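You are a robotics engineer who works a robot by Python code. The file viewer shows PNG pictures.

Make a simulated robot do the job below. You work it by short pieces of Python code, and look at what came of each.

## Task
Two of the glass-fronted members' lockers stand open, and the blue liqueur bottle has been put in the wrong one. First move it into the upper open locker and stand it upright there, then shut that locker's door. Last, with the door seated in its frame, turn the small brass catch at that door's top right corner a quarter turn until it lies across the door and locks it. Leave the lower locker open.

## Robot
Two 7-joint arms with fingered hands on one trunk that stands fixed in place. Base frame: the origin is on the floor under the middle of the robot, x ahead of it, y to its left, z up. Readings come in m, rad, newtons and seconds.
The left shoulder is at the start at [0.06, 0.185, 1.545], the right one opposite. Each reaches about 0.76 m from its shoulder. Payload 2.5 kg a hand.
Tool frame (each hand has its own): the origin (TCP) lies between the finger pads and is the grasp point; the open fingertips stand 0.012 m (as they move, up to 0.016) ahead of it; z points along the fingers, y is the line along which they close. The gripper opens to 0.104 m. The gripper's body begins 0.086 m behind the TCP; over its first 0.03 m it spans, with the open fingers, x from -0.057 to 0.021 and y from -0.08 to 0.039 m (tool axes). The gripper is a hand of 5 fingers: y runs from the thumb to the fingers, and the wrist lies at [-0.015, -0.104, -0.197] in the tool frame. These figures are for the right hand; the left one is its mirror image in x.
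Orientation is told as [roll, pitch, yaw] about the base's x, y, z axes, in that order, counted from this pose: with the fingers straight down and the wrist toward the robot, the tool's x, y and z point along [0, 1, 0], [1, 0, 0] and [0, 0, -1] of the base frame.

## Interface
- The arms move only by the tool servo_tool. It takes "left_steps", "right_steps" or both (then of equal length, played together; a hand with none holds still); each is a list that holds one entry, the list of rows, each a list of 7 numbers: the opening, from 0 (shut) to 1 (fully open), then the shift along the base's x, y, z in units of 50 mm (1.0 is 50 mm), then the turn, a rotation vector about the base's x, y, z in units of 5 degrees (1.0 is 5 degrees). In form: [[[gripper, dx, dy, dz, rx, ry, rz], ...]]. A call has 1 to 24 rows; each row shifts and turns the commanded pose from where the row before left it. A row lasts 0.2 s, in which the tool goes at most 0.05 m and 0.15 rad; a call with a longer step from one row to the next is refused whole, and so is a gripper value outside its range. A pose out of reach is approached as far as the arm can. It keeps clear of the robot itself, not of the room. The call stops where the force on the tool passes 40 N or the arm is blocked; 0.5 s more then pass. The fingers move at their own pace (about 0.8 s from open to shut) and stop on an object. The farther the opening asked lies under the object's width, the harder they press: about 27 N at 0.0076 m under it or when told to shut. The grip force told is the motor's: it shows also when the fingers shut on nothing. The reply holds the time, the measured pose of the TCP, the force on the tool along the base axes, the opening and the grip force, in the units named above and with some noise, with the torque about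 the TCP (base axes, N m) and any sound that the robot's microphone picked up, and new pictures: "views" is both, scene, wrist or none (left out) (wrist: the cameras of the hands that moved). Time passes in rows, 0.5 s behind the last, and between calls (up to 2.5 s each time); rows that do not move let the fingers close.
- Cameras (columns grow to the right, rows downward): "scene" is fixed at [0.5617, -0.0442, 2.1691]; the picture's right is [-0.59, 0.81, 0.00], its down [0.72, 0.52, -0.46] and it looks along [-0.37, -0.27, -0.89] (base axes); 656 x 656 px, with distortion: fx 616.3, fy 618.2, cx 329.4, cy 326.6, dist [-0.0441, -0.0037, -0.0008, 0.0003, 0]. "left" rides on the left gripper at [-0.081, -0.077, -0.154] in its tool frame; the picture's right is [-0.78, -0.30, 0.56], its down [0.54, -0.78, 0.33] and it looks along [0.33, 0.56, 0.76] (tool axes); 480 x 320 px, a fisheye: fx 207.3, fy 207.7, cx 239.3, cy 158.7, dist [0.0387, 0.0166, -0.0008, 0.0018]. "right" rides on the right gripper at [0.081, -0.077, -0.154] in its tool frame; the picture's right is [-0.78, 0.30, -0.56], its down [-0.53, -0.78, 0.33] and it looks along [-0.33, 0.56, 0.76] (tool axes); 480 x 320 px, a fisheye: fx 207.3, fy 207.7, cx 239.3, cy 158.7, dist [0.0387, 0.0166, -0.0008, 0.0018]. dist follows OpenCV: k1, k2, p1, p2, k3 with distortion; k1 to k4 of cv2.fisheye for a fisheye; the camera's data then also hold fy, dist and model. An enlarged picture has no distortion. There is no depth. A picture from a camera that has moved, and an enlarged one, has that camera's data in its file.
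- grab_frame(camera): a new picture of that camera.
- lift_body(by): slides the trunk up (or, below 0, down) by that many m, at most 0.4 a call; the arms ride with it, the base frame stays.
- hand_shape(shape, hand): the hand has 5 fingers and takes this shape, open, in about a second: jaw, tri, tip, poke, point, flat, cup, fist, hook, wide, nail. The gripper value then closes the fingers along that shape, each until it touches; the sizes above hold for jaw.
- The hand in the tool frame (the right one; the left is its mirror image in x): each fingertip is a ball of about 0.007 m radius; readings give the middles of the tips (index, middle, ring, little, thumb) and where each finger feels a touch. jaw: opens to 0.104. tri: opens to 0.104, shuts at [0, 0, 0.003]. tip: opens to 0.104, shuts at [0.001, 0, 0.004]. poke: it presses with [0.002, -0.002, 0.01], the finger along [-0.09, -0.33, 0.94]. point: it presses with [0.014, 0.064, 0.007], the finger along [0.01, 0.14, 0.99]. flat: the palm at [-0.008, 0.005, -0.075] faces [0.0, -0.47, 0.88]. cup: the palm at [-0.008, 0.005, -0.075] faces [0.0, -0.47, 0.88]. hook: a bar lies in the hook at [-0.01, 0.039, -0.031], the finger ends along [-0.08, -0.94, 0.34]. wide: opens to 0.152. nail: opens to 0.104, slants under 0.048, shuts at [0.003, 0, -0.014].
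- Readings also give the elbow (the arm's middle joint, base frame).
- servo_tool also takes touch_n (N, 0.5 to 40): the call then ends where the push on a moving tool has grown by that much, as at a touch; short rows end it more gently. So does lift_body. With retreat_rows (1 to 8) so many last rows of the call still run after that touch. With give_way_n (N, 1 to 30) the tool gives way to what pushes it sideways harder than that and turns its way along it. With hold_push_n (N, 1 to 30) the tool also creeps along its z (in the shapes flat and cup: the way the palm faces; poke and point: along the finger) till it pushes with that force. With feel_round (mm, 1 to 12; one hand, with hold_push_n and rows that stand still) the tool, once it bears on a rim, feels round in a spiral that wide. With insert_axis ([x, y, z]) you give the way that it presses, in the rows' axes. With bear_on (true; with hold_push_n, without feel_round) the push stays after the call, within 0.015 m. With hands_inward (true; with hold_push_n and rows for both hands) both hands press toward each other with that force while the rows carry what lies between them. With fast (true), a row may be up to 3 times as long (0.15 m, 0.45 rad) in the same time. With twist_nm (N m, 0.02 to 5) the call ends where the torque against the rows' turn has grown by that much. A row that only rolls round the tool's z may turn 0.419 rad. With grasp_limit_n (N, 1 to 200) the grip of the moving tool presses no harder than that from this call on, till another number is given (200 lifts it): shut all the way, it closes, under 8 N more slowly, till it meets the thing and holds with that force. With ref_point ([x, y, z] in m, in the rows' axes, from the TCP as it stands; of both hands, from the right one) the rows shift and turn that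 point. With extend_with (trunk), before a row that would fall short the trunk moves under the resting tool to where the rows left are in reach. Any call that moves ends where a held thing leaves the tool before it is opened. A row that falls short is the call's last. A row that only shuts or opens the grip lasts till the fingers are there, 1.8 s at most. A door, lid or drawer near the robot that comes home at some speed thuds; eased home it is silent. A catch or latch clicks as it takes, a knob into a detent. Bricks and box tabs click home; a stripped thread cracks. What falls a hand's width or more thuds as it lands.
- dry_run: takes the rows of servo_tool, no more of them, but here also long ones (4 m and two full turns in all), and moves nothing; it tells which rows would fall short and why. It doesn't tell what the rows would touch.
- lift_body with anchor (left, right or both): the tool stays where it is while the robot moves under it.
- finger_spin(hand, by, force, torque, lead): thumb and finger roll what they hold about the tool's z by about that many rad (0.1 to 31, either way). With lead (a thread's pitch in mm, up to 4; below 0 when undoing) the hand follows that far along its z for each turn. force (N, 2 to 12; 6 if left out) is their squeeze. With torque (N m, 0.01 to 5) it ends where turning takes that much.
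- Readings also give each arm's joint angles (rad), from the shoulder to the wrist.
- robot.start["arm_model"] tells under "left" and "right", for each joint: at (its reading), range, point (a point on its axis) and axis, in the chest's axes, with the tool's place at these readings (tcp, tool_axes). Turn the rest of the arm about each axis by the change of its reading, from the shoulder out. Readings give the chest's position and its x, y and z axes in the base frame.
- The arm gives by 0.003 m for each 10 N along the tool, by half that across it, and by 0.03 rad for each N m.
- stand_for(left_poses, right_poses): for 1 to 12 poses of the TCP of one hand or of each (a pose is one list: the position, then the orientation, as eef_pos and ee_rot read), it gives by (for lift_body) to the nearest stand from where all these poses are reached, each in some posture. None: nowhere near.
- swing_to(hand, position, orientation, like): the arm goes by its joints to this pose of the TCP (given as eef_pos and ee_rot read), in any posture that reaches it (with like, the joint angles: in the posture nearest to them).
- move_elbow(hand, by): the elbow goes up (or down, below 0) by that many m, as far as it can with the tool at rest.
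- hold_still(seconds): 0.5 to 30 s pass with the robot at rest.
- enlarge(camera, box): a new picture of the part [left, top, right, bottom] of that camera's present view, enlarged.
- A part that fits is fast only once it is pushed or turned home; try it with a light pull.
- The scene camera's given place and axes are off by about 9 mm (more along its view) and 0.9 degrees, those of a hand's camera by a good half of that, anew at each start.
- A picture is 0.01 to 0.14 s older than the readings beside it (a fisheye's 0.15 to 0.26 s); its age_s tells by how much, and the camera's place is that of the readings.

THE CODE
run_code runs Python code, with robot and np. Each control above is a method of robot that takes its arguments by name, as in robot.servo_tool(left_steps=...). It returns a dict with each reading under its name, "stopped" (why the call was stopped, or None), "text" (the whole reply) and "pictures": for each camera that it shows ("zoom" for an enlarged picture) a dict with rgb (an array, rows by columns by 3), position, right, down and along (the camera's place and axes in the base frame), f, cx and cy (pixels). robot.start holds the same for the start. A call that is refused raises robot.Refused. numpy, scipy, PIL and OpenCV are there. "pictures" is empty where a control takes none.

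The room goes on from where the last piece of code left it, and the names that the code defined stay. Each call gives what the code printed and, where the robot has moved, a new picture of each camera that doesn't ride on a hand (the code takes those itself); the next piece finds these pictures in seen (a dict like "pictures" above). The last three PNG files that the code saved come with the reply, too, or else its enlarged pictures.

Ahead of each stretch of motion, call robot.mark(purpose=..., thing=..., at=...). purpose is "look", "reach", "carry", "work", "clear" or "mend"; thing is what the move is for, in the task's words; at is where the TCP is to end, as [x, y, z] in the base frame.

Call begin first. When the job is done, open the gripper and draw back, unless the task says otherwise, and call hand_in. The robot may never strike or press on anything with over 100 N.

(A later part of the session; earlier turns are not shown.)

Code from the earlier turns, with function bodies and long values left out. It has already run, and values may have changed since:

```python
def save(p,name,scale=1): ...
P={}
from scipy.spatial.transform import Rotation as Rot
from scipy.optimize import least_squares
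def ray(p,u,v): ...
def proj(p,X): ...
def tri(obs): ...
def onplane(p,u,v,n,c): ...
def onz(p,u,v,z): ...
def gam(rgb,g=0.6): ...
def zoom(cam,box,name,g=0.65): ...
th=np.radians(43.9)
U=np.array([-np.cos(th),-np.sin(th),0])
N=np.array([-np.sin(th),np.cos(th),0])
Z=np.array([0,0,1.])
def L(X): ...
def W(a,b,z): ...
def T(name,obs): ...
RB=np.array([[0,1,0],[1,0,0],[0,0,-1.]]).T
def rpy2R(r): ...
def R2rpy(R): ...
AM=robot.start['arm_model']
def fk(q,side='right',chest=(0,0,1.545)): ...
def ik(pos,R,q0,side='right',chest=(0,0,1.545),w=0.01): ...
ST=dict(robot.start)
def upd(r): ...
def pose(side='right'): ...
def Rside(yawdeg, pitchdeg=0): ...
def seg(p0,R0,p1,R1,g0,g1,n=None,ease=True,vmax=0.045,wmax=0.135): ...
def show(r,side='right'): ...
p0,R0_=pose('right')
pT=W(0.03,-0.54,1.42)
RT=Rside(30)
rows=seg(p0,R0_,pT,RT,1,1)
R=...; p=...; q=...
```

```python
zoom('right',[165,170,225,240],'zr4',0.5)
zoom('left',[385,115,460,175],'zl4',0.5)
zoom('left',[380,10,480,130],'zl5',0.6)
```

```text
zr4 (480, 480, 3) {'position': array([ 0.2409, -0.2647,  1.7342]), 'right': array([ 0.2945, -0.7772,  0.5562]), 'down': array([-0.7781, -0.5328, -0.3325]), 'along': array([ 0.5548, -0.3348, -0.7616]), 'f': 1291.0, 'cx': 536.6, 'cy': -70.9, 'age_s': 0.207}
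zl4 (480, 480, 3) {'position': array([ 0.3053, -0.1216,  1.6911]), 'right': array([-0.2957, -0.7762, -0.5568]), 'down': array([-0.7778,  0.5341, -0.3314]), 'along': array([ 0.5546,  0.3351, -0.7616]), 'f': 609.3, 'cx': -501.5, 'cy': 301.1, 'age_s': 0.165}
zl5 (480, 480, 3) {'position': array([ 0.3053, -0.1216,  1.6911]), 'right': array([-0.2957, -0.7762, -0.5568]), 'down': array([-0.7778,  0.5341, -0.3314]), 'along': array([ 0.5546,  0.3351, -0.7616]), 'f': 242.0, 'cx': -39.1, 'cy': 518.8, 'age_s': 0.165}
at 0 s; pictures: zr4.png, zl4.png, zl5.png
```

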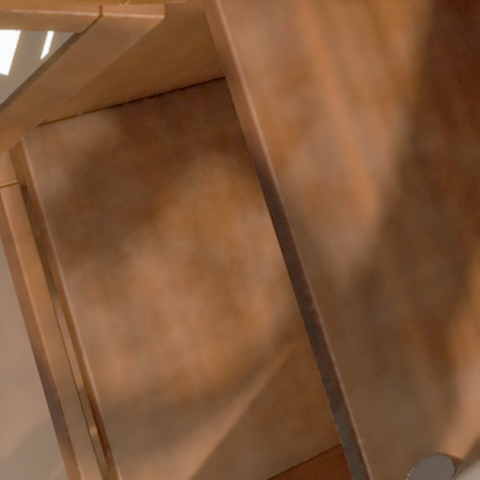

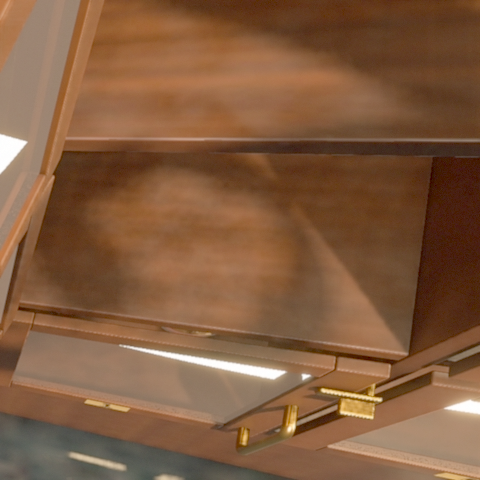

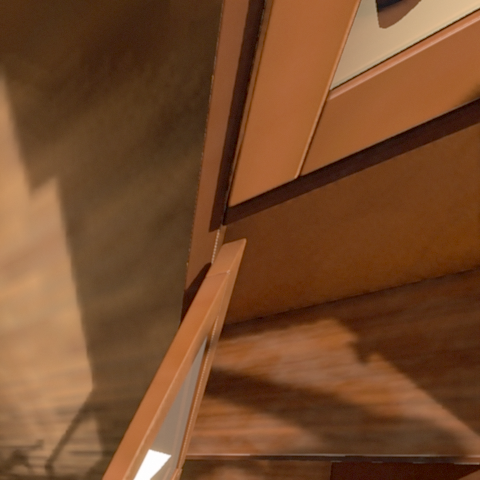

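```python
from scipy.interpolate import CubicSpline
from scipy.spatial.transform import RotationSpline, Slerp
def path(keys,vmax=0.045,wmax=0.13,nmin=1,ease=0.35,n=None):
    # keys: list of (pos,R,grip); smooth path through them, eased in time
    ps=np.array([k[0] for k in keys]); Rs=Rot.from_matrix([k[1] for k in keys]); gs=np.array([k[2] for k in keys],float)
    dl=[max(np.linalg.norm(ps[i+1]-ps[i])/vmax,(Rs[i+1]*Rs[i].inv()).magnitude()/wmax,1e-3) for i in range(len(keys)-1)]
    t=np.r_[0,np.cumsum(dl)]
    from scipy.interpolate import PchipInterpolator
    if len(keys)>2:
        cs=PchipInterpolator(t,ps); 
    else: cs=lambda x:np.array([np.interp(x,t,ps[:,j]) for j in range(3)]).T
    rs=Slerp(t,Rs)
    tt=np.linspace(0,t[-1],400); pp=cs(tt); RR=rs(tt)
    ds=np.maximum(np.linalg.norm(np.diff(pp,axis=0),axis=1)/vmax,(RR[1:]*RR[:-1].inv()).magnitude()/wmax)+1e-9
    S=np.r_[0,np.cumsum(ds)]
    if n is None: n=int(max(nmin,np.ceil(S[-1]*(1+ease))))
    x=np.arange(n+1)/n; s=(x-ease*np.sin(2*np.pi*x)/(2*np.pi))*S[-1]
    ti=np.clip(np.interp(s,S,tt),0,t[-1]); pp=cs(ti); RR=rs(ti); gg=np.interp(ti,t,gs)
    return [[float(np.clip(gg[i+1],0,1))]+[float(v) for v in (pp[i+1]-pp[i])/0.05]+[float(v) for v in np.degrees((RR[i+1]*RR[i].inv()).as_rotvec())/5] for i in range(n)]
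def sim(rows,p,R,q,side='right',chest=(0,0,1.545),every=2):
    p=p.copy();R=R.copy()
    for i,r in enumerate(rows):
        p=p+np.array(r[1:4])*0.05; R=Rot.from_rotvec(np.radians(np.array(r[4:])*5)).as_matrix()@R
        q,e1,e2=ik(p,R,q,side,chest); pts=fk(q,side,chest)[2]
        if i%every==0 or i==len(rows)-1: print(i+1,q.round(2),round(e1,3),round(e2,2),'tcp',L(p).round(2),'elb',L(pts[3]).round(2),'wr',L(pts[5]).round(2),'cam',L(p+R@[0.081,-0.077,-0.154]).round(2),'idx',L(p+R@[0.006,0.066,0.008]).round(2))
    return q
p0,R0_=pose('right'); q=np.array(ST['right_joint angles'])
for pT,RT in [(W(0.03,-0.55,1.27),Rside(30,15)),(W(0.03,-0.55,1.22),Rside(30,10))]:
    Rm=Slerp([0,1],Rot.from_matrix([R0_,RT]))(0.5).as_matrix()
    rows=path([(p0,R0_,1),(W(0.02,-0.55,1.38),Rm,1),(pT,RT,1)]); print(len(rows))
    sim(rows,p0,R0_,q)
    print(robot.dry_run(right_steps=[rows])['text'])
```

```text
24
1 [ 0.9   1.83 -0.12  2.    1.84 -1.56  0.43] 0.0 0.0 tcp [ 0.01 -0.48  1.57] elb [ 0.3  -0.34  1.6 ] wr [ 0.1  -0.41  1.76] cam [ 0.01 -0.37  1.72] idx [-0.04 -0.52  1.56]
3 [ 1.1   1.97 -0.49  2.09  1.83 -1.3   0.48] 0.0 0.0 tcp [ 0.01 -0.49  1.54] elb [ 0.32 -0.3   1.6 ] wr [ 0.11 -0.42  1.72] cam [ 0.02 -0.38  1.69] idx [-0.03 -0.54  1.54]
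5 [ 1.18  2.09 -0.76  2.18  1.75 -1.05  0.58] 0.0 0.0 tcp [ 0.01 -0.51  1.51] elb [ 0.33 -0.27  1.6 ] wr [ 0.12 -0.42  1.68] cam [ 0.02 -0.39  1.66] idx [-0.03 -0.56  1.51]
7 [ 1.22  2.17 -1.01  2.27  1.57 -0.78  0.78] 0.0 0.0 tcp [ 0.02 -0.52  1.47] elb [ 0.34 -0.25  1.6 ] wr [ 0.13 -0.42  1.63] cam [ 0.03 -0.41  1.62] idx [-0.02 -0.58  1.48]
9 [ 1.32  2.19 -1.31  2.34  1.16 -0.6   1.18] 0.0 0.0 tcp [ 0.02 -0.54  1.43] elb [ 0.34 -0.25  1.59] wr [ 0.14 -0.41  1.57] cam [ 0.03 -0.42  1.58] idx [-0.   -0.6   1.45]
11 [ 1.62  2.2  -1.75  2.38  0.63 -0.62  1.63] 0.0 0.0 tcp [ 0.02 -0.55  1.4 ] elb [ 0.35 -0.24  1.53] wr [ 0.14 -0.4   1.51] cam [ 0.04 -0.42  1.54] idx [ 0.01 -0.61  1.41]
13 [ 1.98  2.3  -2.2   2.41  0.2  -0.7   1.92] 0.0 0.0 tcp [ 0.02 -0.55  1.36] elb [ 0.34 -0.22  1.47] wr [ 0.13 -0.38  1.46] cam [ 0.04 -0.42  1.5 ] idx [ 0.03 -0.62  1.38]
15 [ 2.26  2.5  -2.51  2.39 -0.1  -0.76  2.06] 0.0 0.0 tcp [ 0.02 -0.55  1.34] elb [ 0.31 -0.19  1.4 ] wr [ 0.12 -0.36  1.41] cam [ 0.04 -0.42  1.47] idx [ 0.04 -0.61  1.35]
17 [ 2.26  2.55 -2.55  2.35 -0.17 -0.74  2.25] 0.016 0.08 tcp [ 0.02 -0.55  1.31] elb [ 0.31 -0.18  1.39] wr [ 0.12 -0.36  1.4 ] cam [ 0.04 -0.42  1.44] idx [ 0.06 -0.61  1.32]
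19 [ 2.24  2.55 -2.55  2.34 -0.17 -0.77  2.42] 0.031 0.16 tcp [ 0.03 -0.55  1.3 ] elb [ 0.31 -0.18  1.4 ] wr [ 0.12 -0.36  1.39] cam [ 0.04 -0.41  1.42] idx [ 0.07 -0.6   1.3 ]
21 [ 2.23  2.55 -2.55  2.33 -0.16 -0.81  2.54] 0.042 0.22 tcp [ 0.03 -0.55  1.28] elb [ 0.31 -0.18  1.4 ] wr [ 0.13 -0.36  1.39] cam [ 0.04 -0.41  1.41] idx [ 0.07 -0.6   1.28]
23 [ 2.22  2.55 -2.55  2.34 -0.13 -0.85  2.64] 0.051 0.27 tcp [ 0.03 -0.55  1.27] elb [ 0.31 -0.18  1.4 ] wr [ 0.13 -0.36  1.39] cam [ 0.04 -0.41  1.4 ] idx [ 0.08 -0.59  1.27]
24 [ 2.22  2.55 -2.55  2.34 -0.12 -0.88  2.69] 0.055 0.29 tcp [ 0.03 -0.55  1.27] elb [ 0.31 -0.18  1.4 ] wr [ 0.13 -0.36  1.39] cam [ 0.04 -0.4   1.39] idx [ 0.08 -0.59  1.27]
right hand would fall short: row 20 (row 20: the arm would meet the robot's body; short by 0.006 m and 0.07 rad; another posture of the arm reaches the last pose; with extend_with the robot looks for a place from which the rows are in reach)
right fingertips at the last pose, as now bent (base frame): [[0.346, -0.474, 1.268], [0.344, -0.472, 1.252], [0.337, -0.468, 1.236], [0.317, -0.459, 1.226], [0.378, -0.362, 1.278]]
24
1 [ 0.9   1.83 -0.11  2.    1.84 -1.56  0.43] 0.0 0.0 tcp [ 0.01 -0.48  1.57] elb [ 0.3  -0.34  1.6 ] wr [ 0.1  -0.41  1.76] cam [ 0.01 -0.37  1.72] idx [-0.04 -0.52  1.56]
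3 [ 1.11  1.97 -0.49  2.08  1.83 -1.31  0.48] 0.0 0.0 tcp [ 0.01 -0.49  1.54] elb [ 0.32 -0.3   1.6 ] wr [ 0.12 -0.41  1.73] cam [ 0.02 -0.38  1.7 ] idx [-0.03 -0.54  1.54]
5 [ 1.2   2.09 -0.75  2.17  1.77 -1.06  0.56] 0.0 0.0 tcp [ 0.01 -0.51  1.51] elb [ 0.33 -0.27  1.6 ] wr [ 0.13 -0.42  1.68] cam [ 0.02 -0.39  1.66] idx [-0.03 -0.56  1.52]
7 [ 1.24  2.18 -1.    2.26  1.6  -0.78  0.75] 0.0 0.0 tcp [ 0.02 -0.52  1.48] elb [ 0.34 -0.25  1.6 ] wr [ 0.14 -0.42  1.63] cam [ 0.03 -0.4   1.63] idx [-0.02 -0.58  1.49]
9 [ 1.35  2.21 -1.32  2.34  1.18 -0.58  1.14] 0.0 0.0 tcp [ 0.02 -0.54  1.44] elb [ 0.34 -0.24  1.58] wr [ 0.14 -0.41  1.57] cam [ 0.04 -0.41  1.58] idx [-0.   -0.6   1.46]
11 [ 1.71  2.23 -1.82  2.38  0.62 -0.58  1.57] 0.0 0.0 tcp [ 0.02 -0.55  1.4 ] elb [ 0.35 -0.23  1.52] wr [ 0.14 -0.4   1.51] cam [ 0.04 -0.42  1.54] idx [ 0.01 -0.61  1.42]
13 [ 2.11  2.4  -2.29  2.39  0.19 -0.64  1.78] 0.0 0.0 tcp [ 0.02 -0.55  1.36] elb [ 0.33 -0.21  1.44] wr [ 0.14 -0.38  1.44] cam [ 0.05 -0.42  1.49] idx [ 0.03 -0.61  1.38]
15 [ 2.25  2.55 -2.55  2.33 -0.22 -0.62  2.11] 0.003 0.02 tcp [ 0.02 -0.55  1.32] elb [ 0.31 -0.18  1.4 ] wr [ 0.12 -0.36  1.39] cam [ 0.05 -0.41  1.45] idx [ 0.04 -0.61  1.34]
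17 [ 2.21  2.55 -2.55  2.27 -0.25 -0.59  2.34] 0.027 0.14 tcp [ 0.02 -0.55  1.29] elb [ 0.32 -0.18  1.4 ] wr [ 0.14 -0.37  1.38] cam [ 0.05 -0.41  1.41] idx [ 0.06 -0.61  1.31]
19 [ 2.19  2.55 -2.55  2.24 -0.23 -0.6   2.48] 0.046 0.24 tcp [ 0.03 -0.55  1.27] elb [ 0.32 -0.18  1.4 ] wr [ 0.14 -0.37  1.37] cam [ 0.04 -0.4   1.38] idx [ 0.07 -0.6   1.28]
21 [ 2.19  2.55 -2.55  2.23 -0.18 -0.63  2.57] 0.061 0.32 tcp [ 0.03 -0.55  1.24] elb [ 0.32 -0.17  1.41] wr [ 0.15 -0.37  1.37] cam [ 0.04 -0.4   1.36] idx [ 0.07 -0.6   1.25]
23 [ 2.19  2.55 -2.55  2.22 -0.14 -0.67  2.65] 0.073 0.38 tcp [ 0.03 -0.55  1.23] elb [ 0.32 -0.17  1.41] wr [ 0.15 -0.37  1.36] cam [ 0.04 -0.4   1.34] idx [ 0.08 -0.59  1.23]
24 [ 2.19  2.55 -2.55  2.21 -0.11 -0.69  2.69] 0.078 0.41 tcp [ 0.03 -0.55  1.22] elb [ 0.32 -0.17  1.41] wr [ 0.15 -0.37  1.36] cam [ 0.04 -0.39  1.33] idx [ 0.08 -0.59  1.22]
right hand would fall short: row 18 (row 18: the arm would meet the robot's body; short by 0.01 m and 0.07 rad; another posture of the arm reaches the last pose; with extend_with the robot looks for a place from which the rows are in reach)
right fingertips at the last pose, as now bent (base frame): [[0.346, -0.474, 1.222], [0.345, -0.473, 1.205], [0.339, -0.47, 1.189], [0.32, -0.461, 1.177], [0.378, -0.361, 1.226]]
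at 0 s; pictures: scene
```

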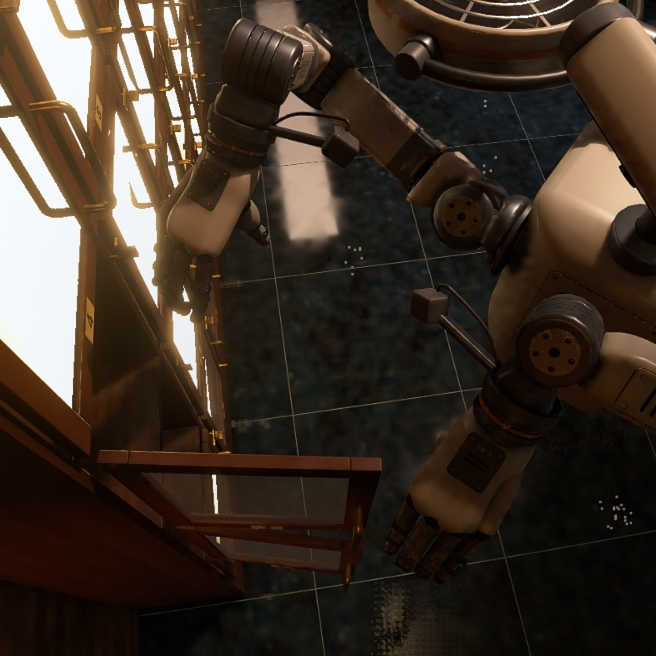

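```python
qn=np.array([0.0,0.5,0.0,1.8,0,0,0])
def sols(pT,RT,chest,n=40,seed=0):
    rng=np.random.default_rng(seed); lo,hi=np.array(AM['right']['range']).T; out=[]
    for i in range(n):
        q,e1,e2=ik(pT,RT,rng.uniform(lo,hi)*0.8,chest=chest,w=0.003)
        if e1<0.002 and e2<0.01: out.append(q)
    return sorted(out,key=lambda q:q[1])
for pT,RT,ch in [(W(0.03,-0.55,1.27),Rside(30,10),1.545),(W(0.03,-0.88,0.70),Rside(32,0),0.74)]:
    for q in sols(pT,RT,(0,0,ch),24):
        pts=fk(q,chest=(0,0,ch))[2]
        print(q.round(2),'elb',L(pts[3]).round(2),pts[3].round(2))
    print()
```

```text
[-0.3  -0.38  0.61  2.1  -0.87 -0.32  2.31] elb [ 0.07 -0.07  1.3 ] [-0.  -0.1  1.3]
[-0.3  -0.38  0.61  2.1   2.28  0.33 -0.84] elb [ 0.07 -0.07  1.3 ] [-0.  -0.1  1.3]
[ 1.32 -0.38  2.53  2.1   0.97 -1.22 -0.66] elb [-0.15 -0.28  1.47] [ 0.3  -0.1   1.47]
[-0.3  -0.38  0.61  2.1  -0.87 -0.32  2.31] elb [ 0.07 -0.07  1.3 ] [-0.  -0.1  1.3]
[ 1.32 -0.38  2.53  2.1   0.97 -1.22 -0.66] elb [-0.15 -0.28  1.47] [ 0.3  -0.1   1.47]
[-0.34 -0.32  0.55  2.1  -0.95 -0.38  2.44] elb [ 0.08 -0.07  1.29] [-0.01 -0.11  1.29]
[-0.53  0.15  0.22  2.1   2.07  0.84 -0.22] elb [ 0.2  -0.13  1.31] [-0.06 -0.23  1.31]
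[-0.56  0.28  0.14  2.1   2.09  0.96 -0.13] elb [ 0.23 -0.15  1.32] [-0.06 -0.26  1.32]
[-0.38  1.07 -0.51  2.1  -0.73 -1.63 -2.74] elb [ 0.27 -0.32  1.41] [ 0.03 -0.42  1.41]
[ 0.01  1.24 -1.    2.1   2.56  1.77  0.59] elb [ 0.25 -0.36  1.44] [ 0.07 -0.44  1.44]
[ 0.9   1.26 -2.02  2.1   2.78  1.9   0.84] elb [ 0.21 -0.41  1.48] [ 0.13 -0.44  1.48]
[ 0.77  1.27 -1.87  2.1   2.74  1.88  0.8 ] elb [ 0.21 -0.4   1.47] [ 0.12 -0.44  1.47]
[ 0.32  1.28 -1.36  2.1  -0.51 -1.82 -2.46] elb [ 0.24 -0.38  1.46] [ 0.09 -0.44  1.46]
[ 0.67  1.28 -1.76  2.1  -0.43 -1.87 -2.37] elb [ 0.22 -0.4   1.47] [ 0.12 -0.44  1.47]

[ 1.15  0.3   1.12  0.97 -0.07 -0.3   0.75] elb [-0.02 -0.41  0.65] [ 0.29 -0.28  0.65]
[ 1.11  0.32  1.05  0.97 -0.13 -0.3   0.91] elb [-0.01 -0.41  0.64] [ 0.29 -0.29  0.64]
[ 1.    0.39  0.84  0.97 -0.28 -0.33  1.33] elb [ 0.01 -0.41  0.62] [ 0.27 -0.3   0.62]
[ 0.97  0.42  0.79  0.97  2.82  0.34 -1.71] elb [ 0.02 -0.41  0.62] [ 0.27 -0.31  0.62]
[ 0.96  0.43  0.75  0.97 -0.34 -0.34  1.49] elb [ 0.03 -0.41  0.61] [ 0.26 -0.31  0.61]
[ 0.88  0.53  0.56  0.97 -0.41 -0.39  1.81] elb [ 0.05 -0.41  0.61] [ 0.25 -0.33  0.61]
[ 0.85  0.57  0.48  0.97  2.72  0.41 -1.21] elb [ 0.06 -0.41  0.61] [ 0.24 -0.34  0.61]
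[ 0.83  0.6   0.42  0.97 -0.43 -0.43  2.02] elb [ 0.07 -0.41  0.61] [ 0.23 -0.34  0.61]
[ 0.8   0.66  0.31  0.97 -0.44 -0.45  2.16] elb [ 0.09 -0.41  0.61] [ 0.22 -0.36  0.61]
[ 0.76  0.83  0.    0.97  2.73  0.53 -0.64] elb [ 0.12 -0.42  0.62] [ 0.2  -0.38  0.62]
[ 0.76  0.83 -0.    0.97  2.73  0.53 -0.63] elb [ 0.12 -0.42  0.62] [ 0.2  -0.39  0.62]
[ 1.3   1.19 -1.37  0.97 -0.18 -0.67 -2.98] elb [ 0.17 -0.43  0.71] [ 0.18 -0.43  0.71]
[ 1.3   1.19 -1.37  0.97 -0.18 -0.67 -2.98] elb [ 0.17 -0.43  0.71] [ 0.18 -0.43  0.71]
[ 1.39  1.19 -1.52  0.97 -0.16 -0.68 -2.93] elb [ 0.17 -0.43  0.72] [ 0.18 -0.43  0.72]
at 0 s; pictures: none, as the robot has not moved
```

```python
HP=np.array([[0.006,0.066,0.01],[-0.043,0.064,-0.015],[0,-0.068,0.008],[0.081,-0.077,-0.154],[0.024,0.074,-0.04],[-0.058,0.074,-0.04]])
def jpath(q0,q1,chest=(0,0,1.545),n=10):
    for s in np.linspace(0,1,n+1):
        q=q0+(q1-q0)*s; p,R,pts=fk(q,chest=chest); h=np.array([L(p+R@x) for x in HP])
        print(round(s,1),'tcp',L(p).round(2),'elb',L(pts[3]).round(2),'wr',L(pts[5]).round(2),'a',h[:,0].min().round(2),h[:,0].max().round(2),'bmin',h[:,1].min().round(2),'cam',h[3].round(2))
q0=np.array(ST['right_joint angles'])
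pT,RT=W(0.02,-0.575,1.545-0.16),Rside(33,0)
for qi in [[-0.3,0.3,0.2,2.2,2.2,0.9,-0.2],[-0.3,0.6,0.0,2.2,2.2,1.1,0.],[-0.2,0.1,0.5,2.2,2.2,0.7,-0.4]]:
    q1,e1,e2=ik(pT,RT,np.array(qi),w=0.02); print(q1.round(2),e1,e2,fk(q1)[2][3])
q1,e1,e2=ik(pT,RT,np.array([-0.3,0.5,0.1,2.2,2.2,1.0,-0.1]),w=0.02)
jpath(q0,q1)
for b in np.arange(-0.6,-0.93,-0.04):
    q1,e1,e2=ik(W(0.02,b,1.545-0.12),RT,q1); print(round(b,2),q1.round(2),round(e1,3),round(e2,3),L(fk(q1)[2][3]).round(2))
```

```text
[-0.48  0.36  0.27  2.3   2.24  0.95 -0.35] 2.3635049719104505e-05 0.00020514039538968912 [-0.0387 -0.285   1.3136]
[-0.55  0.64  0.16  2.3   2.26  1.18 -0.14] 3.500042541158714e-05 0.00022677059444256212 [-0.0355 -0.3484  1.3514]
[-0.4   0.12  0.38  2.3   2.28  0.75 -0.57] 2.4286968593039583e-05 0.0002608916776668772 [-0.0264 -0.2255  1.2916]
0.0 tcp [ 0.01 -0.47  1.58] elb [ 0.29 -0.34  1.61] wr [ 0.1  -0.41  1.78] a -0.06 0.06 bmin -0.56 cam [ 0.01 -0.36  1.73]
0.1 tcp [-0.06 -0.47  1.56] elb [ 0.27 -0.37  1.59] wr [ 0.07 -0.44  1.74] a -0.13 -0.01 bmin -0.56 cam [-0.01 -0.37  1.71]
0.2 tcp [-0.13 -0.45  1.55] elb [ 0.26 -0.38  1.55] wr [ 0.05 -0.45  1.69] a -0.19 -0.02 bmin -0.54 cam [-0.02 -0.37  1.69]
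0.3 tcp [-0.17 -0.44  1.55] elb [ 0.25 -0.39  1.52] wr [ 0.03 -0.46  1.64] a -0.23 -0.03 bmin -0.53 cam [-0.03 -0.38  1.67]
0.4 tcp [-0.2  -0.43  1.56] elb [ 0.24 -0.39  1.48] wr [ 0.02 -0.46  1.59] a -0.25 -0.03 bmin -0.53 cam [-0.03 -0.38  1.64]
0.5 tcp [-0.21 -0.45  1.58] elb [ 0.24 -0.37  1.45] wr [ 0.01 -0.46  1.55] a -0.24 -0.03 bmin -0.55 cam [-0.03 -0.39  1.62]
0.6 tcp [-0.2  -0.48  1.58] elb [ 0.24 -0.35  1.41] wr [ 0.01 -0.45  1.5 ] a -0.22 -0.03 bmin -0.58 cam [-0.03 -0.4   1.59]
0.7 tcp [-0.17 -0.52  1.56] elb [ 0.24 -0.33  1.38] wr [ 0.01 -0.43  1.46] a -0.18 -0.02 bmin -0.61 cam [-0.02 -0.4   1.56]
0.8 tcp [-0.12 -0.55  1.52] elb [ 0.24 -0.29  1.36] wr [ 0.02 -0.41  1.42] a -0.15 -0.0 bmin -0.63 cam [-0.   -0.41  1.53]
0.9 tcp [-0.06 -0.58  1.46] elb [ 0.25 -0.25  1.34] wr [ 0.03 -0.38  1.39] a -0.11 0.02 bmin -0.63 cam [ 0.02 -0.41  1.5 ]
1.0 tcp [ 0.02 -0.58  1.38] elb [ 0.25 -0.2   1.33] wr [ 0.04 -0.35  1.37] a -0.04 0.1 bmin -0.62 cam [ 0.04 -0.4   1.47]
-0.6 [-0.44  0.63  0.29  2.32  2.45  1.15 -0.35] 0.0 0.0 [ 0.25 -0.24  1.34]
-0.64 [-0.34  0.69  0.3   2.18  2.52  1.09 -0.34] 0.0 0.0 [ 0.24 -0.27  1.35]
-0.68 [-0.23  0.75  0.28  2.02  2.56  1.02 -0.33] 0.0 0.0 [ 0.23 -0.29  1.35]
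-0.72 [-0.1   0.79  0.23  1.84  2.59  0.93 -0.32] 0.0 0.0 [ 0.22 -0.32  1.36]
-0.76 [ 0.05  0.82  0.17  1.65  2.6   0.84 -0.31] 0.0 0.0 [ 0.2  -0.34  1.36]
-0.8 [ 0.23  0.83  0.1   1.43  2.58  0.72 -0.3 ] 0.0 0.0 [ 0.18 -0.36  1.37]
-0.84 [ 0.44  0.81  0.03  1.16  2.52  0.58 -0.29] 0.0 0.0 [ 0.15 -0.38  1.38]
-0.88 [ 0.7   0.76 -0.03  0.8   2.32  0.4  -0.19] 0.0 0.0 [ 0.11 -0.41  1.41]
-0.92 [ 1.16  0.73 -0.54  0.16  1.71  0.28  0.68] 0.009 0.016 [ 0.06 -0.44  1.48]
at 0 s; pictures: none, as the robot has not moved
```

```python
def longrows(keys):
    return [[float(k1[2])]+[float(v) for v in (k1[0]-k0[0])/0.05]+[float(v) for v in np.degrees(Rot.from_matrix(k1[1]@k0[1].T).as_rotvec())/5] for k0,k1 in zip(keys[:-1],keys[1:])]
def sl(Ra,Rb,s): return Slerp([0,1],Rot.from_matrix([Ra,Rb]))(s).as_matrix()
p0,R0_=pose('right')
for (a,b,dz,yaw,pit) in [(0.02,-0.575,0.16,33,0),(0.02,-0.585,0.12,33,0),(0.03,-0.58,0.2,30,5),(0.06,-0.58,0.2,25,5)]:
  for mid in [(0.02,-0.555,1.48),(0.05,-0.555,1.42)]:
    pT,RT=W(a,b,1.545-dz),Rside(yaw,pit)
    keys=[(p0,R0_,1),(W(*mid),sl(R0_,RT,0.5),1),(pT,RT,1)]
    rows=path(keys)
    r=robot.dry_run(right_steps=[rows]); print((a,b,dz,yaw,pit),mid,len(rows),r['text'].split('\n')[0])
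    r=robot.dry_run(right_steps=[longrows(keys+[(W(0.02,bb,1.545-0.1),Rside(33),1) for bb in (-0.7,-0.8,-0.86,-0.88,-0.9)])]); print('     ',r['text'].split('\n')[0])
print({k:v for k,v in r.items() if k!='pictures'})
```

```text
(0.02, -0.575, 0.16, 33, 0) (0.02, -0.555, 1.48) 24 right hand would fall short: row 23 (row 23: the arm would meet the robot's body; short by 0.005 m and 0.07 rad; another posture of the arm reaches the last pose; with extend_with the robot looks for a place from which the rows are in reach)
      right hand would fall short: row 2 (row 2: the arm would meet the robot's body; short by 0.015 m and 0.175 rad; another posture of the arm reaches the last pose; with extend_with the robot looks for a place from which the rows are in reach)
(0.02, -0.575, 0.16, 33, 0) (0.05, -0.555, 1.42) 24 right hand would fall short: row 20 (row 20: the arm would meet the robot's body; short by 0.003 m and 0.052 rad; another posture of the arm reaches the last pose; with extend_with the robot looks for a place from which the rows are in reach)
      right hand would fall short: row 2, 3, 4, 5, 6, 7 (row 2: joint 2, 3 at its end (1 is at the shoulder); short by 0.019 m and 0.401 rad; another posture of the arm reaches the last pose; with extend_with the robot looks for a place from which the rows are in reach)
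(0.02, -0.585, 0.12, 33, 0) (0.02, -0.555, 1.48) 24 every row is in reach
      every row is in reach
(0.02, -0.585, 0.12, 33, 0) (0.05, -0.555, 1.42) 24 right hand would fall short: row 22 (row 22: the arm would meet the robot's body; short by 0.003 m and 0.07 rad; another posture of the arm reaches the last pose; with extend_with the robot looks for a place from which the rows are in reach)
      right hand would fall short: row 2, 3, 4, 5, 6, 7 (row 2: joint 2, 3 at its end (1 is at the shoulder); short by 0.013 m and 0.314 rad; another posture of the arm reaches the last pose; with extend_with the robot looks for a place from which the rows are in reach)
(0.03, -0.58, 0.2, 30, 5) (0.02, -0.555, 1.48) 24 right hand would fall short: row 24 (row 24: the arm would meet the robot's body; short by 0.007 m and 0.052 rad; another posture of the arm reaches the last pose; with extend_with the robot looks for a place from which the rows are in reach)
      right hand would fall short: row 2 (row 2: the arm would meet the robot's body; short by 0.009 m and 0.07 rad; another posture of the arm reaches the last pose; with extend_with the robot looks for a place from which the rows are in reach)
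(0.03, -0.58, 0.2, 30, 5) (0.05, -0.555, 1.42) 24 right hand would fall short: row 20 (row 20: the arm would meet the robot's body; short by 0.005 m and 0.07 rad; another posture of the arm reaches the last pose; with extend_with the robot looks for a place from which the rows are in reach)
      every row is in reach
(0.06, -0.58, 0.2, 25, 5) (0.02, -0.555, 1.48) 24 right hand would fall short: row 24 (row 24: the arm would meet the robot's body; short by 0.004 m and 0.035 rad; another posture of the arm reaches the last pose; with extend_with the robot looks for a place from which the rows are in reach)
      right hand would fall short: row 2 (row 2: the arm would meet the robot's body; short by 0.009 m and 0.07 rad; another posture of the arm reaches the last pose; with extend_with the robot looks for a place from which the rows are in reach)
(0.06, -0.58, 0.2, 25, 5) (0.05, -0.555, 1.42) 24 every row is in reach
      right hand would fall short: row 2 (row 2: the arm would meet the robot's body; short by 0.025 m and 0.367 rad; another posture of the arm reaches the last pose; with extend_with the robot looks for a place from which the rows are in reach)
{'stopped': None, 'text': "right hand would fall short: row 2 (row 2: the arm would meet the robot's body; short by 0.025 m and 0.367 rad; another posture of the arm reaches the last pose; with extend_with the robot looks for a place from which the rows are in reach)\nright fingertips at the last pose, as now bent (base frame): [[0.599, -0.72, 1.452], [0.6, -0.721, 1.435], [0.596, -0.72, 1.418], [0.578, -0.714, 1.403], [0.624, -0.605, 1.446]]", 'right hand would fall short': "row 2 (row 2: the arm would meet the robot's body; short by 0.025 m and 0.367 rad; another posture of the arm reaches the last pose; with extend_with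 the robot looks for a place from which the rows are in reach)", 'right fingertips at the last pose, as now bent (base frame)': [[0.599, -0.72, 1.452], [0.6, -0.721, 1.435], [0.596, -0.72, 1.418], [0.578, -0.714, 1.403], [0.624, -0.605, 1.446]]}
at 0 s; pictures: scene
```

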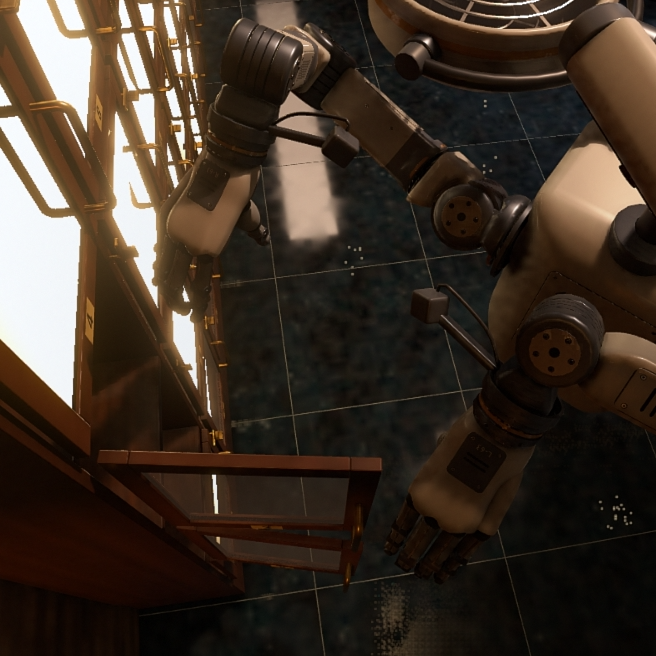

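```python
def ik_e(pos,R,q0,ez,side='right',chest=(0,0,1.545)):
    lo,hi=np.array(AM[side]['range']).T
    def f(q):
        p,Rq,pts=fk(q,side,chest)
        return np.r_[(p-pos)*5,Rot.from_matrix(Rq@R.T).as_rotvec(),(pts[3][2]-ez)*1,0.002*(q-q0)]
    s=least_squares(f,np.clip(q0,lo+0.021,hi-0.021),bounds=(lo+0.02,hi-0.02)); return s.x,np.linalg.norm(s.fun[:6])
q=q0.copy(); qs={}
for ez in np.arange(1.61,1.47,-0.02):
    q,e=ik_e(p0,R0_,q,ez); qs[round(ez,2)]=q; print(round(ez,2),q.round(2),round(e,3),fk(q)[2][3].round(3),L(fk(q)[2][3]).round(2))
pT,RT=W(0.02,-0.585,1.545-0.12),Rside(33,0)
q1,e1,e2=ik(pT,RT,np.array([-0.48,0.36,0.27,2.3,-0.9,-0.95,2.79]),w=0.02);print(q1)
jpath(q0,q1)
rows=path([(p0,R0_,1),(W(0.02,-0.555,1.48),sl(R0_,RT,0.5),1),(pT,RT,1)])
sim(rows,p0,R0_,qs[1.53]);
```

```text
1.61 [ 0.68  1.81  0.15  1.95  1.86 -1.64  0.41] 0.0 [ 0.033 -0.446  1.61 ] [ 0.29 -0.34  1.61]
1.59 [ 0.49  1.69  0.42  1.95  1.78 -1.76  0.44] 0.0 [ 0.057 -0.452  1.59 ] [ 0.27 -0.37  1.59]
1.57 [-0.89  1.63  1.89  1.95  1.71 -1.89  0.46] 0.0 [ 0.083 -0.454  1.571] [ 0.25 -0.38  1.57]
1.55 [-1.13  1.63  2.14  1.95  1.7  -1.91  0.46] 0.003 [ 0.085 -0.454  1.569] [ 0.25 -0.39  1.57]
1.53 [-1.13  1.63  2.14  1.96  1.7  -1.9   0.46] 0.006 [ 0.085 -0.454  1.568] [ 0.25 -0.39  1.57]
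1.51 [-1.13  1.62  2.13  1.96  1.7  -1.9   0.46] 0.009 [ 0.084 -0.454  1.568] [ 0.25 -0.39  1.57]
1.49 [-1.13  1.62  2.13  1.96  1.7  -1.9   0.46] 0.012 [ 0.083 -0.454  1.568] [ 0.26 -0.38  1.57]
1.47 [-1.13  1.62  2.13  1.96  1.7  -1.89  0.46] 0.014 [ 0.082 -0.454  1.567] [ 0.26 -0.38  1.57]
[-0.4212  0.4574  0.3227  2.3735 -0.7226 -1.0602  2.6548]
0.0 tcp [ 0.01 -0.47  1.58] elb [ 0.29 -0.34  1.61] wr [ 0.1  -0.41  1.78] a -0.06 0.06 bmin -0.56 cam [ 0.01 -0.36  1.73]
0.1 tcp [-0.02 -0.51  1.55] elb [ 0.27 -0.37  1.59] wr [ 0.07 -0.43  1.74] a -0.07 0.02 bmin -0.6 cam [-0.03 -0.4   1.7 ]
0.2 tcp [-0.04 -0.55  1.52] elb [ 0.26 -0.38  1.55] wr [ 0.05 -0.45  1.7 ] a -0.09 -0.01 bmin -0.63 cam [-0.05 -0.43  1.67]
0.3 tcp [-0.06 -0.57  1.49] elb [ 0.25 -0.39  1.52] wr [ 0.04 -0.45  1.65] a -0.09 -0.01 bmin -0.65 cam [-0.07 -0.46  1.65]
0.4 tcp [-0.08 -0.59  1.47] elb [ 0.24 -0.39  1.48] wr [ 0.02 -0.46  1.61] a -0.09 -0.01 bmin -0.67 cam [-0.08 -0.48  1.62]
0.5 tcp [-0.09 -0.61  1.45] elb [ 0.23 -0.38  1.44] wr [ 0.02 -0.45  1.57] a -0.1 -0.0 bmin -0.68 cam [-0.08 -0.49  1.6 ]
0.6 tcp [-0.08 -0.62  1.44] elb [ 0.23 -0.36  1.4 ] wr [ 0.02 -0.44  1.53] a -0.11 0.01 bmin -0.68 cam [-0.07 -0.49  1.58]
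0.7 tcp [-0.07 -0.62  1.43] elb [ 0.23 -0.33  1.37] wr [ 0.02 -0.43  1.49] a -0.11 0.03 bmin -0.68 cam [-0.05 -0.49  1.56]
0.8 tcp [-0.05 -0.62  1.42] elb [ 0.23 -0.29  1.35] wr [ 0.02 -0.41  1.46] a -0.1 0.05 bmin -0.67 cam [-0.02 -0.47  1.54]
0.9 tcp [-0.02 -0.61  1.42] elb [ 0.23 -0.25  1.33] wr [ 0.03 -0.39  1.43] a -0.07 0.07 bmin -0.66 cam [ 0.01 -0.45  1.52]
1.0 tcp [ 0.02 -0.58  1.42] elb [ 0.23 -0.21  1.32] wr [ 0.04 -0.36  1.41] a -0.04 0.1 bmin -0.63 cam [ 0.04 -0.41  1.51]
1 [-1.13  1.58  2.11  1.98  1.69 -1.84  0.48] 0.0 0.0 tcp [ 0.01 -0.48  1.57] elb [ 0.26 -0.38  1.56] wr [ 0.1  -0.41  1.77] cam [ 0.01 -0.36  1.73] idx [-0.04 -0.52  1.57]
3 [-1.13  1.45  2.04  2.04  1.66 -1.68  0.52] 0.0 0.0 tcp [ 0.01 -0.49  1.56] elb [ 0.28 -0.36  1.55] wr [ 0.12 -0.41  1.74] cam [ 0.02 -0.38  1.71] idx [-0.03 -0.54  1.56]
5 [-1.13  1.32  1.95  2.11  1.62 -1.5   0.58] 0.0 0.0 tcp [ 0.01 -0.5   1.54] elb [ 0.3  -0.33  1.53] wr [ 0.13 -0.42  1.71] cam [ 0.03 -0.39  1.69] idx [-0.03 -0.56  1.55]
7 [-1.13  1.17  1.84  2.19  1.55 -1.29  0.67] 0.0 0.0 tcp [ 0.02 -0.52  1.53] elb [ 0.32 -0.3   1.51] wr [ 0.15 -0.41  1.67] cam [ 0.04 -0.4   1.67] idx [-0.02 -0.58  1.54]
9 [-1.11  1.03  1.69  2.27  1.4  -1.06  0.83] 0.0 0.0 tcp [ 0.02 -0.54  1.51] elb [ 0.33 -0.27  1.49] wr [ 0.16 -0.41  1.63] cam [ 0.05 -0.41  1.64] idx [-0.01 -0.59  1.53]
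11 [-1.06  0.9   1.48  2.35  1.14 -0.87  1.08] 0.0 0.0 tcp [ 0.02 -0.55  1.49] elb [ 0.34 -0.25  1.47] wr [ 0.16 -0.4   1.58] cam [ 0.06 -0.41  1.62] idx [ 0.01 -0.61  1.51]
13 [-0.89  0.78  1.22  2.42  0.78 -0.8   1.37] 0.0 0.0 tcp [ 0.02 -0.56  1.47] elb [ 0.32 -0.23  1.43] wr [ 0.15 -0.39  1.54] cam [ 0.06 -0.42  1.59] idx [ 0.02 -0.62  1.5 ]
15 [-0.66  0.61  0.96  2.46  0.44 -0.81  1.56] 0.0 0.0 tcp [ 0.02 -0.57  1.46] elb [ 0.29 -0.21  1.37] wr [ 0.13 -0.38  1.5 ] cam [ 0.06 -0.42  1.57] idx [ 0.04 -0.63  1.48]
17 [-0.47  0.4   0.78  2.46  0.17 -0.81  1.64] 0.0 0.0 tcp [ 0.02 -0.58  1.45] elb [ 0.24 -0.19  1.32] wr [ 0.11 -0.37  1.46] cam [ 0.06 -0.42  1.55] idx [ 0.05 -0.63  1.47]
19 [-0.33  0.2   0.68  2.44 -0.04 -0.78  1.69] 0.0 0.0 tcp [ 0.02 -0.58  1.44] elb [ 0.18 -0.17  1.29] wr [ 0.09 -0.37  1.44] cam [ 0.05 -0.42  1.53] idx [ 0.06 -0.63  1.45]
21 [-0.23  0.03  0.63  2.42 -0.21 -0.72  1.74] 0.0 0.0 tcp [ 0.02 -0.58  1.43] elb [ 0.13 -0.16  1.28] wr [ 0.07 -0.36  1.42] cam [ 0.05 -0.42  1.52] idx [ 0.06 -0.63  1.44]
23 [-0.14 -0.12  0.62  2.39 -0.34 -0.66  1.78] 0.0 0.0 tcp [ 0.02 -0.58  1.43] elb [ 0.09 -0.15  1.28] wr [ 0.05 -0.36  1.41] cam [ 0.04 -0.41  1.51] idx [ 0.07 -0.63  1.44]
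24 [-0.1  -0.19  0.62  2.37 -0.41 -0.63  1.8 ] 0.0 0.0 tcp [ 0.02 -0.59  1.42] elb [ 0.06 -0.14  1.28] wr [ 0.04 -0.36  1.41] cam [ 0.04 -0.41  1.51] idx [ 0.07 -0.63  1.43]
at 0 s; pictures: none, as the robot has not moved
```

```python
pT,RT=W(0.02,-0.58,1.545-0.13),Rside(33,0)
for am,bm,zm,s in [(-0.06,-0.555,1.48,0.45),(-0.06,-0.56,1.46,0.35),(-0.04,-0.56,1.5,0.5),(-0.06,-0.555,1.52,0.5)]:
    Rm=sl(R0_,RT,s)
    for extra in [0,15]:
        Rm2=Rot.from_rotvec(Z*np.radians(extra)).as_matrix()@Rm
        keys=[(p0,R0_,1),(W(am,bm,zm),Rm2,1),(pT,RT,1)]
        rows=path(keys,ease=0.25)
        print((am,bm,zm,s,extra),len(rows))
        if len(rows)<=24: print('   ',robot.dry_run(right_steps=[rows])['text'].split('\n')[0])
        print('   ',robot.dry_run(right_steps=[longrows(keys+[(W(0.05,-0.58,1.25),RT,1),(W(0.02,-0.7,1.44),RT,1),(W(0.02,-0.88,1.48),RT,1)])])['text'].split('\n')[0])
        sim(rows,p0,R0_,q0,every=6)
```

```text
1  2.15  1.6  -0.59  0.81] 0.0 0.0 tcp [-0.06 -0.54  1.5 ] elb [ 0.32 -0.3   1.6 ] wr [ 0.1  -0.45  1.62] cam [-0.   -0.43  1.64] idx [-0.09 -0.6   1.52]
13 [ 2.15  2.15 -2.25  2.38  0.02 -0.63  2.2 ] 0.0 0.0 tcp [-0.05 -0.57  1.45] elb [ 0.32 -0.27  1.46] wr [ 0.1  -0.4   1.48] cam [ 0.02 -0.42  1.55] idx [-0.04 -0.63  1.47]
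19 [ 2.16  2.09 -2.55  2.43 -0.48 -1.15  2.98] 0.014 0.09 tcp [-0.   -0.58  1.42] elb [ 0.32 -0.28  1.46] wr [ 0.07 -0.37  1.44] cam [ 0.03 -0.41  1.5 ] idx [ 0.04 -0.63  1.43]
22 [ 2.25  2.24 -2.55  2.46 -0.42 -1.18  2.98] 0.025 0.15 tcp [ 0.02 -0.58  1.42] elb [ 0.32 -0.25  1.43] wr [ 0.08 -0.36  1.44] cam [ 0.04 -0.41  1.5 ] idx [ 0.07 -0.62  1.42]
(-0.06, -0.56, 1.46, 0.35, 0) 22
    every row is in reach
    right hand would fall short: row 3 (row 3: the arm would meet the robot's body; short by 0.045 m and 0.0 rad; another posture of the arm reaches the last pose; with extend_with the robot looks for a place from which the rows are in reach)
1 [ 0.84  1.78 -0.06  2.    1.8  -1.56  0.46] 0.0 0.0 tcp [-0.   -0.48  1.56] elb [ 0.29 -0.35  1.6 ] wr [ 0.09 -0.42  1.76] cam [ 0.   -0.37  1.72] idx [-0.05 -0.53  1.56]
7 [ 1.01  1.93 -0.87  2.22  1.21 -0.71  1.17] 0.0 0.0 tcp [-0.06 -0.55  1.47] elb [ 0.31 -0.32  1.6 ] wr [ 0.08 -0.44  1.61] cam [-0.03 -0.43  1.61] idx [-0.09 -0.61  1.49]
13 [ 1.44  1.91 -1.77  2.41 -0.18 -0.89  2.66] 0.0 0.0 tcp [-0.04 -0.57  1.43] elb [ 0.32 -0.31  1.55] wr [ 0.08 -0.39  1.48] cam [-0.   -0.43  1.55] idx [-0.03 -0.63  1.46]
19 [ 2.15  2.04 -2.55  2.43 -0.45 -1.21  2.98] 0.014 0.09 tcp [-0.   -0.58  1.42] elb [ 0.32 -0.29  1.47] wr [ 0.07 -0.37  1.44] cam [ 0.02 -0.42  1.5 ] idx [ 0.04 -0.63  1.43]
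22 [ 2.25  2.24 -2.55  2.46 -0.42 -1.18  2.98] 0.025 0.15 tcp [ 0.02 -0.58  1.41] elb [ 0.32 -0.25  1.43] wr [ 0.08 -0.36  1.44] cam [ 0.04 -0.41  1.5 ] idx [ 0.07 -0.62  1.42]
(-0.06, -0.56, 1.46, 0.35, 15) 22
    every row is in reach
    right hand would fall short: row 2, 3 (row 2: the arm would meet the robot's body; short by 0.005 m and 0.087 rad; another posture of the arm reaches the last pose; with extend_with the robot looks for a place from which the rows are in reach)
1 [ 0.87  1.81 -0.13  1.99  1.82 -1.51  0.43] 0.0 0.0 tcp [-0.   -0.49  1.56] elb [ 0.29 -0.34  1.6 ] wr [ 0.1  -0.42  1.75] cam [ 0.01 -0.37  1.72] idx [-0.05 -0.53  1.56]
7 [ 1.    1.96 -1.02  2.09  1.62 -0.38  0.68] 0.0 0.0 tcp [-0.06 -0.56  1.46] elb [ 0.31 -0.31  1.6 ] wr [ 0.11 -0.47  1.58] cam [ 0.   -0.44  1.6 ] idx [-0.1  -0.61  1.48]
13 [ 2.28  2.23 -2.36  2.33  0.03 -0.58  2.06] 0.0 0.0 tcp [-0.04 -0.58  1.43] elb [ 0.32 -0.26  1.43] wr [ 0.1  -0.41  1.46] cam [ 0.02 -0.43  1.53] idx [-0.03 -0.64  1.46]
19 [ 2.16  2.1  -2.55  2.42 -0.49 -1.13  2.98] 0.014 0.09 tcp [-0.   -0.58  1.42] elb [ 0.32 -0.28  1.46] wr [ 0.08 -0.37  1.43] cam [ 0.03 -0.41  1.5 ] idx [ 0.04 -0.63  1.43]
22 [ 2.25  2.24 -2.55  2.46 -0.42 -1.18  2.98] 0.025 0.15 tcp [ 0.02 -0.58  1.41] elb [ 0.32 -0.25  1.43] wr [ 0.08 -0.36  1.44] cam [ 0.04 -0.41  1.5 ] idx [ 0.07 -0.62  1.42]
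(-0.04, -0.56, 1.5, 0.5, 0) 22
    every row is in reach
    right hand would fall short: row 3 (row 3: the arm would meet the robot's body; short by 0.045 m and 0.0 rad; another posture of the arm reaches the last pose; with extend_with the robot looks for a place from which the rows are in reach)
1 [ 0.79  1.77  0.04  1.98  1.8  -1.61  0.47] 0.0 0.0 tcp [ 0.   -0.48  1.57] elb [ 0.29 -0.35  1.6 ] wr [ 0.1  -0.41  1.77] cam [ 0.01 -0.37  1.73] idx [-0.05 -0.52  1.57]
7 [ 1.14  2.   -0.72  2.2   1.52 -0.89  0.98] 0.0 0.0 tcp [-0.03 -0.53  1.54] elb [ 0.32 -0.3   1.6 ] wr [ 0.1  -0.42  1.67] cam [-0.01 -0.41  1.68] idx [-0.06 -0.59  1.55]
13 [ 1.54  2.01 -1.61  2.47  0.15 -0.85  2.4 ] 0.0 0.0 tcp [-0.03 -0.57  1.48] elb [ 0.33 -0.29  1.55] wr [ 0.09 -0.39  1.53] cam [ 0.01 -0.42  1.59] idx [-0.02 -0.63  1.51]
19 [ 2.17  2.03 -2.55  2.46 -0.45 -1.26  2.98] 0.008 0.05 tcp [-0.   -0.58  1.43] elb [ 0.32 -0.3   1.47] wr [ 0.06 -0.37  1.44] cam [ 0.03 -0.41  1.52] idx [ 0.04 -0.63  1.45]
22 [ 2.25  2.24 -2.55  2.46 -0.42 -1.18  2.98] 0.025 0.15 tcp [ 0.02 -0.58  1.42] elb [ 0.32 -0.25  1.43] wr [ 0.08 -0.36  1.44] cam [ 0.04 -0.41  1.5 ] idx [ 0.07 -0.62  1.42]
(-0.04, -0.56, 1.5, 0.5, 15) 22
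    every row is in reach
    right hand would fall short: row 3 (row 3: the arm would meet the robot's body; short by 0.114 m and 0.0 rad; another posture of the arm reaches the last pose; with extend_with the robot looks for a place from which the rows are in reach)
1 [ 0.83  1.77 -0.01  1.97  1.81 -1.6   0.45] 0.0 0.0 tcp [ 0.   -0.48  1.57] elb [ 0.29 -0.35  1.59] wr [ 0.1  -0.42  1.76] cam [ 0.01 -0.37  1.73] idx [-0.05 -0.52  1.57]
7 [ 1.17  2.02 -0.87  2.12  1.72 -0.71  0.72] 0.0 0.0 tcp [-0.04 -0.54  1.53] elb [ 0.32 -0.29  1.6 ] wr [ 0.12 -0.45  1.65] cam [ 0.02 -0.43  1.67] idx [-0.07 -0.6   1.54]
13 [ 2.12  2.2  -2.08  2.38  0.28 -0.58  2.  ] 0.0 0.0 tcp [-0.03 -0.57  1.47] elb [ 0.33 -0.26  1.46] wr [ 0.12 -0.4   1.5 ] cam [ 0.04 -0.43  1.58] idx [-0.02 -0.63  1.5 ]
19 [ 2.18  2.11 -2.55  2.43 -0.5  -1.15  2.98] 0.009 0.06 tcp [ 0.   -0.58  1.43] elb [ 0.32 -0.28  1.46] wr [ 0.08 -0.37  1.44] cam [ 0.04 -0.41  1.51] idx [ 0.04 -0.63  1.44]
22 [ 2.25  2.24 -2.55  2.46 -0.42 -1.18  2.98] 0.025 0.15 tcp [ 0.02 -0.58  1.42] elb [ 0.32 -0.25  1.43] wr [ 0.08 -0.36  1.44] cam [ 0.04 -0.41  1.5 ] idx [ 0.07 -0.62  1.42]
(-0.06, -0.555, 1.52, 0.5, 0) 22
    right hand would fall short: row 15, 20, 21, 22 (row 15: joint 4 at its end (1 is at the shoulder); short by 0.012 m and 0.122 rad; another posture of the arm reaches the last pose; with extend_with the robot looks for a place from which the rows are in reach)
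    right hand would fall short: row 2, 3, 4, 5 (row 2: joint 4 at its end (1 is at the shoulder); short by 0.092 m and 0.768 rad; another posture of the arm reaches the last pose; with extend_with the robot looks for a place from which the rows are in reach)
1 [ 0.73  1.78  0.08  1.97  1.81 -1.6   0.47] 0.0 0.0 tcp [ 0.   -0.48  1.58] elb [ 0.29 -0.35  1.6 ] wr [ 0.1  -0.41  1.77] cam [ 0.   -0.37  1.73] idx [-0.05 -0.52  1.57]
7 [ 1.08  1.92 -0.59  2.17  1.5  -0.98  1.02] 0.0 0.0 tcp [-0.05 -0.53  1.55] elb [ 0.31 -0.31  1.6 ] wr [ 0.09 -0.42  1.69] cam [-0.02 -0.41  1.69] idx [-0.08 -0.59  1.57]
13 [ 1.31  1.94 -1.33  2.49  0.23 -0.94  2.45] 0.001 0.0 tcp [-0.05 -0.56  1.5 ] elb [ 0.32 -0.31  1.57] wr [ 0.07 -0.38  1.55] cam [-0.01 -0.41  1.61] idx [-0.04 -0.62  1.53]
19 [ 2.18  1.98 -2.55  2.47 -0.42 -1.32  2.98] 0.008 0.05 tcp [-0.01 -0.58  1.44] elb [ 0.31 -0.31  1.48] wr [ 0.06 -0.36  1.45] cam [ 0.02 -0.41  1.53] idx [ 0.03 -0.63  1.46]
22 [ 2.25  2.24 -2.55  2.46 -0.42 -1.18  2.98] 0.025 0.15 tcp [ 0.02 -0.58  1.42] elb [ 0.32 -0.25  1.43] wr [ 0.08 -0.36  1.44] cam [ 0.04 -0.41  1.5 ] idx [ 0.07 -0.62  1.42]
(-0.06, -0.555, 1.52, 0.5, 15) 22
    every row is in reach
    right hand would fall short: row 3 (row 3: the arm would meet the robot's body; short by 0.045 m and 0.0 rad; another posture of the arm reaches the last pose; with extend_with the robot looks for a place from which the rows are in reach)
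1 [ 0.76  1.76  0.06  1.96  1.81 -1.61  0.46] 0.0 0.0 tcp [ 0.   -0.48  1.58] elb [ 0.28 -0.35  1.6 ] wr [ 0.1  -0.42  1.77] cam [ 0.01 -0.37  1.73] idx [-0.05 -0.52  1.57]
7 [ 1.11  1.96 -0.74  2.1   1.68 -0.78  0.81] 0.0 0.0 tcp [-0.05 -0.54  1.54] elb [ 0.32 -0.31  1.6 ] wr [ 0.11 -0.44  1.67] cam [-0.   -0.42  1.68] idx [-0.09 -0.59  1.56]
13 [ 1.85  2.05 -1.87  2.42  0.16 -0.67  2.3 ] 0.0 0.0 tcp [-0.05 -0.56  1.49] elb [ 0.33 -0.28  1.51] wr [ 0.1  -0.4   1.52] cam [ 0.02 -0.42  1.59] idx [-0.04 -0.63  1.52]
19 [ 2.18  2.06 -2.55  2.45 -0.47 -1.21  2.98] 0.009 0.06 tcp [-0.01 -0.58  1.44] elb [ 0.32 -0.29  1.46] wr [ 0.07 -0.37  1.44] cam [ 0.03 -0.41  1.52] idx [ 0.03 -0.63  1.45]
22 [ 2.25  2.24 -2.55  2.46 -0.42 -1.18  2.98] 0.025 0.15 tcp [ 0.02 -0.58  1.42] elb [ 0.32 -0.25  1.43] wr [ 0.08 -0.36  1.44] cam [ 0.04 -0.41  1.5 ] idx [ 0.07 -0.62  1.42]
at 0 s; pictures: scene
```

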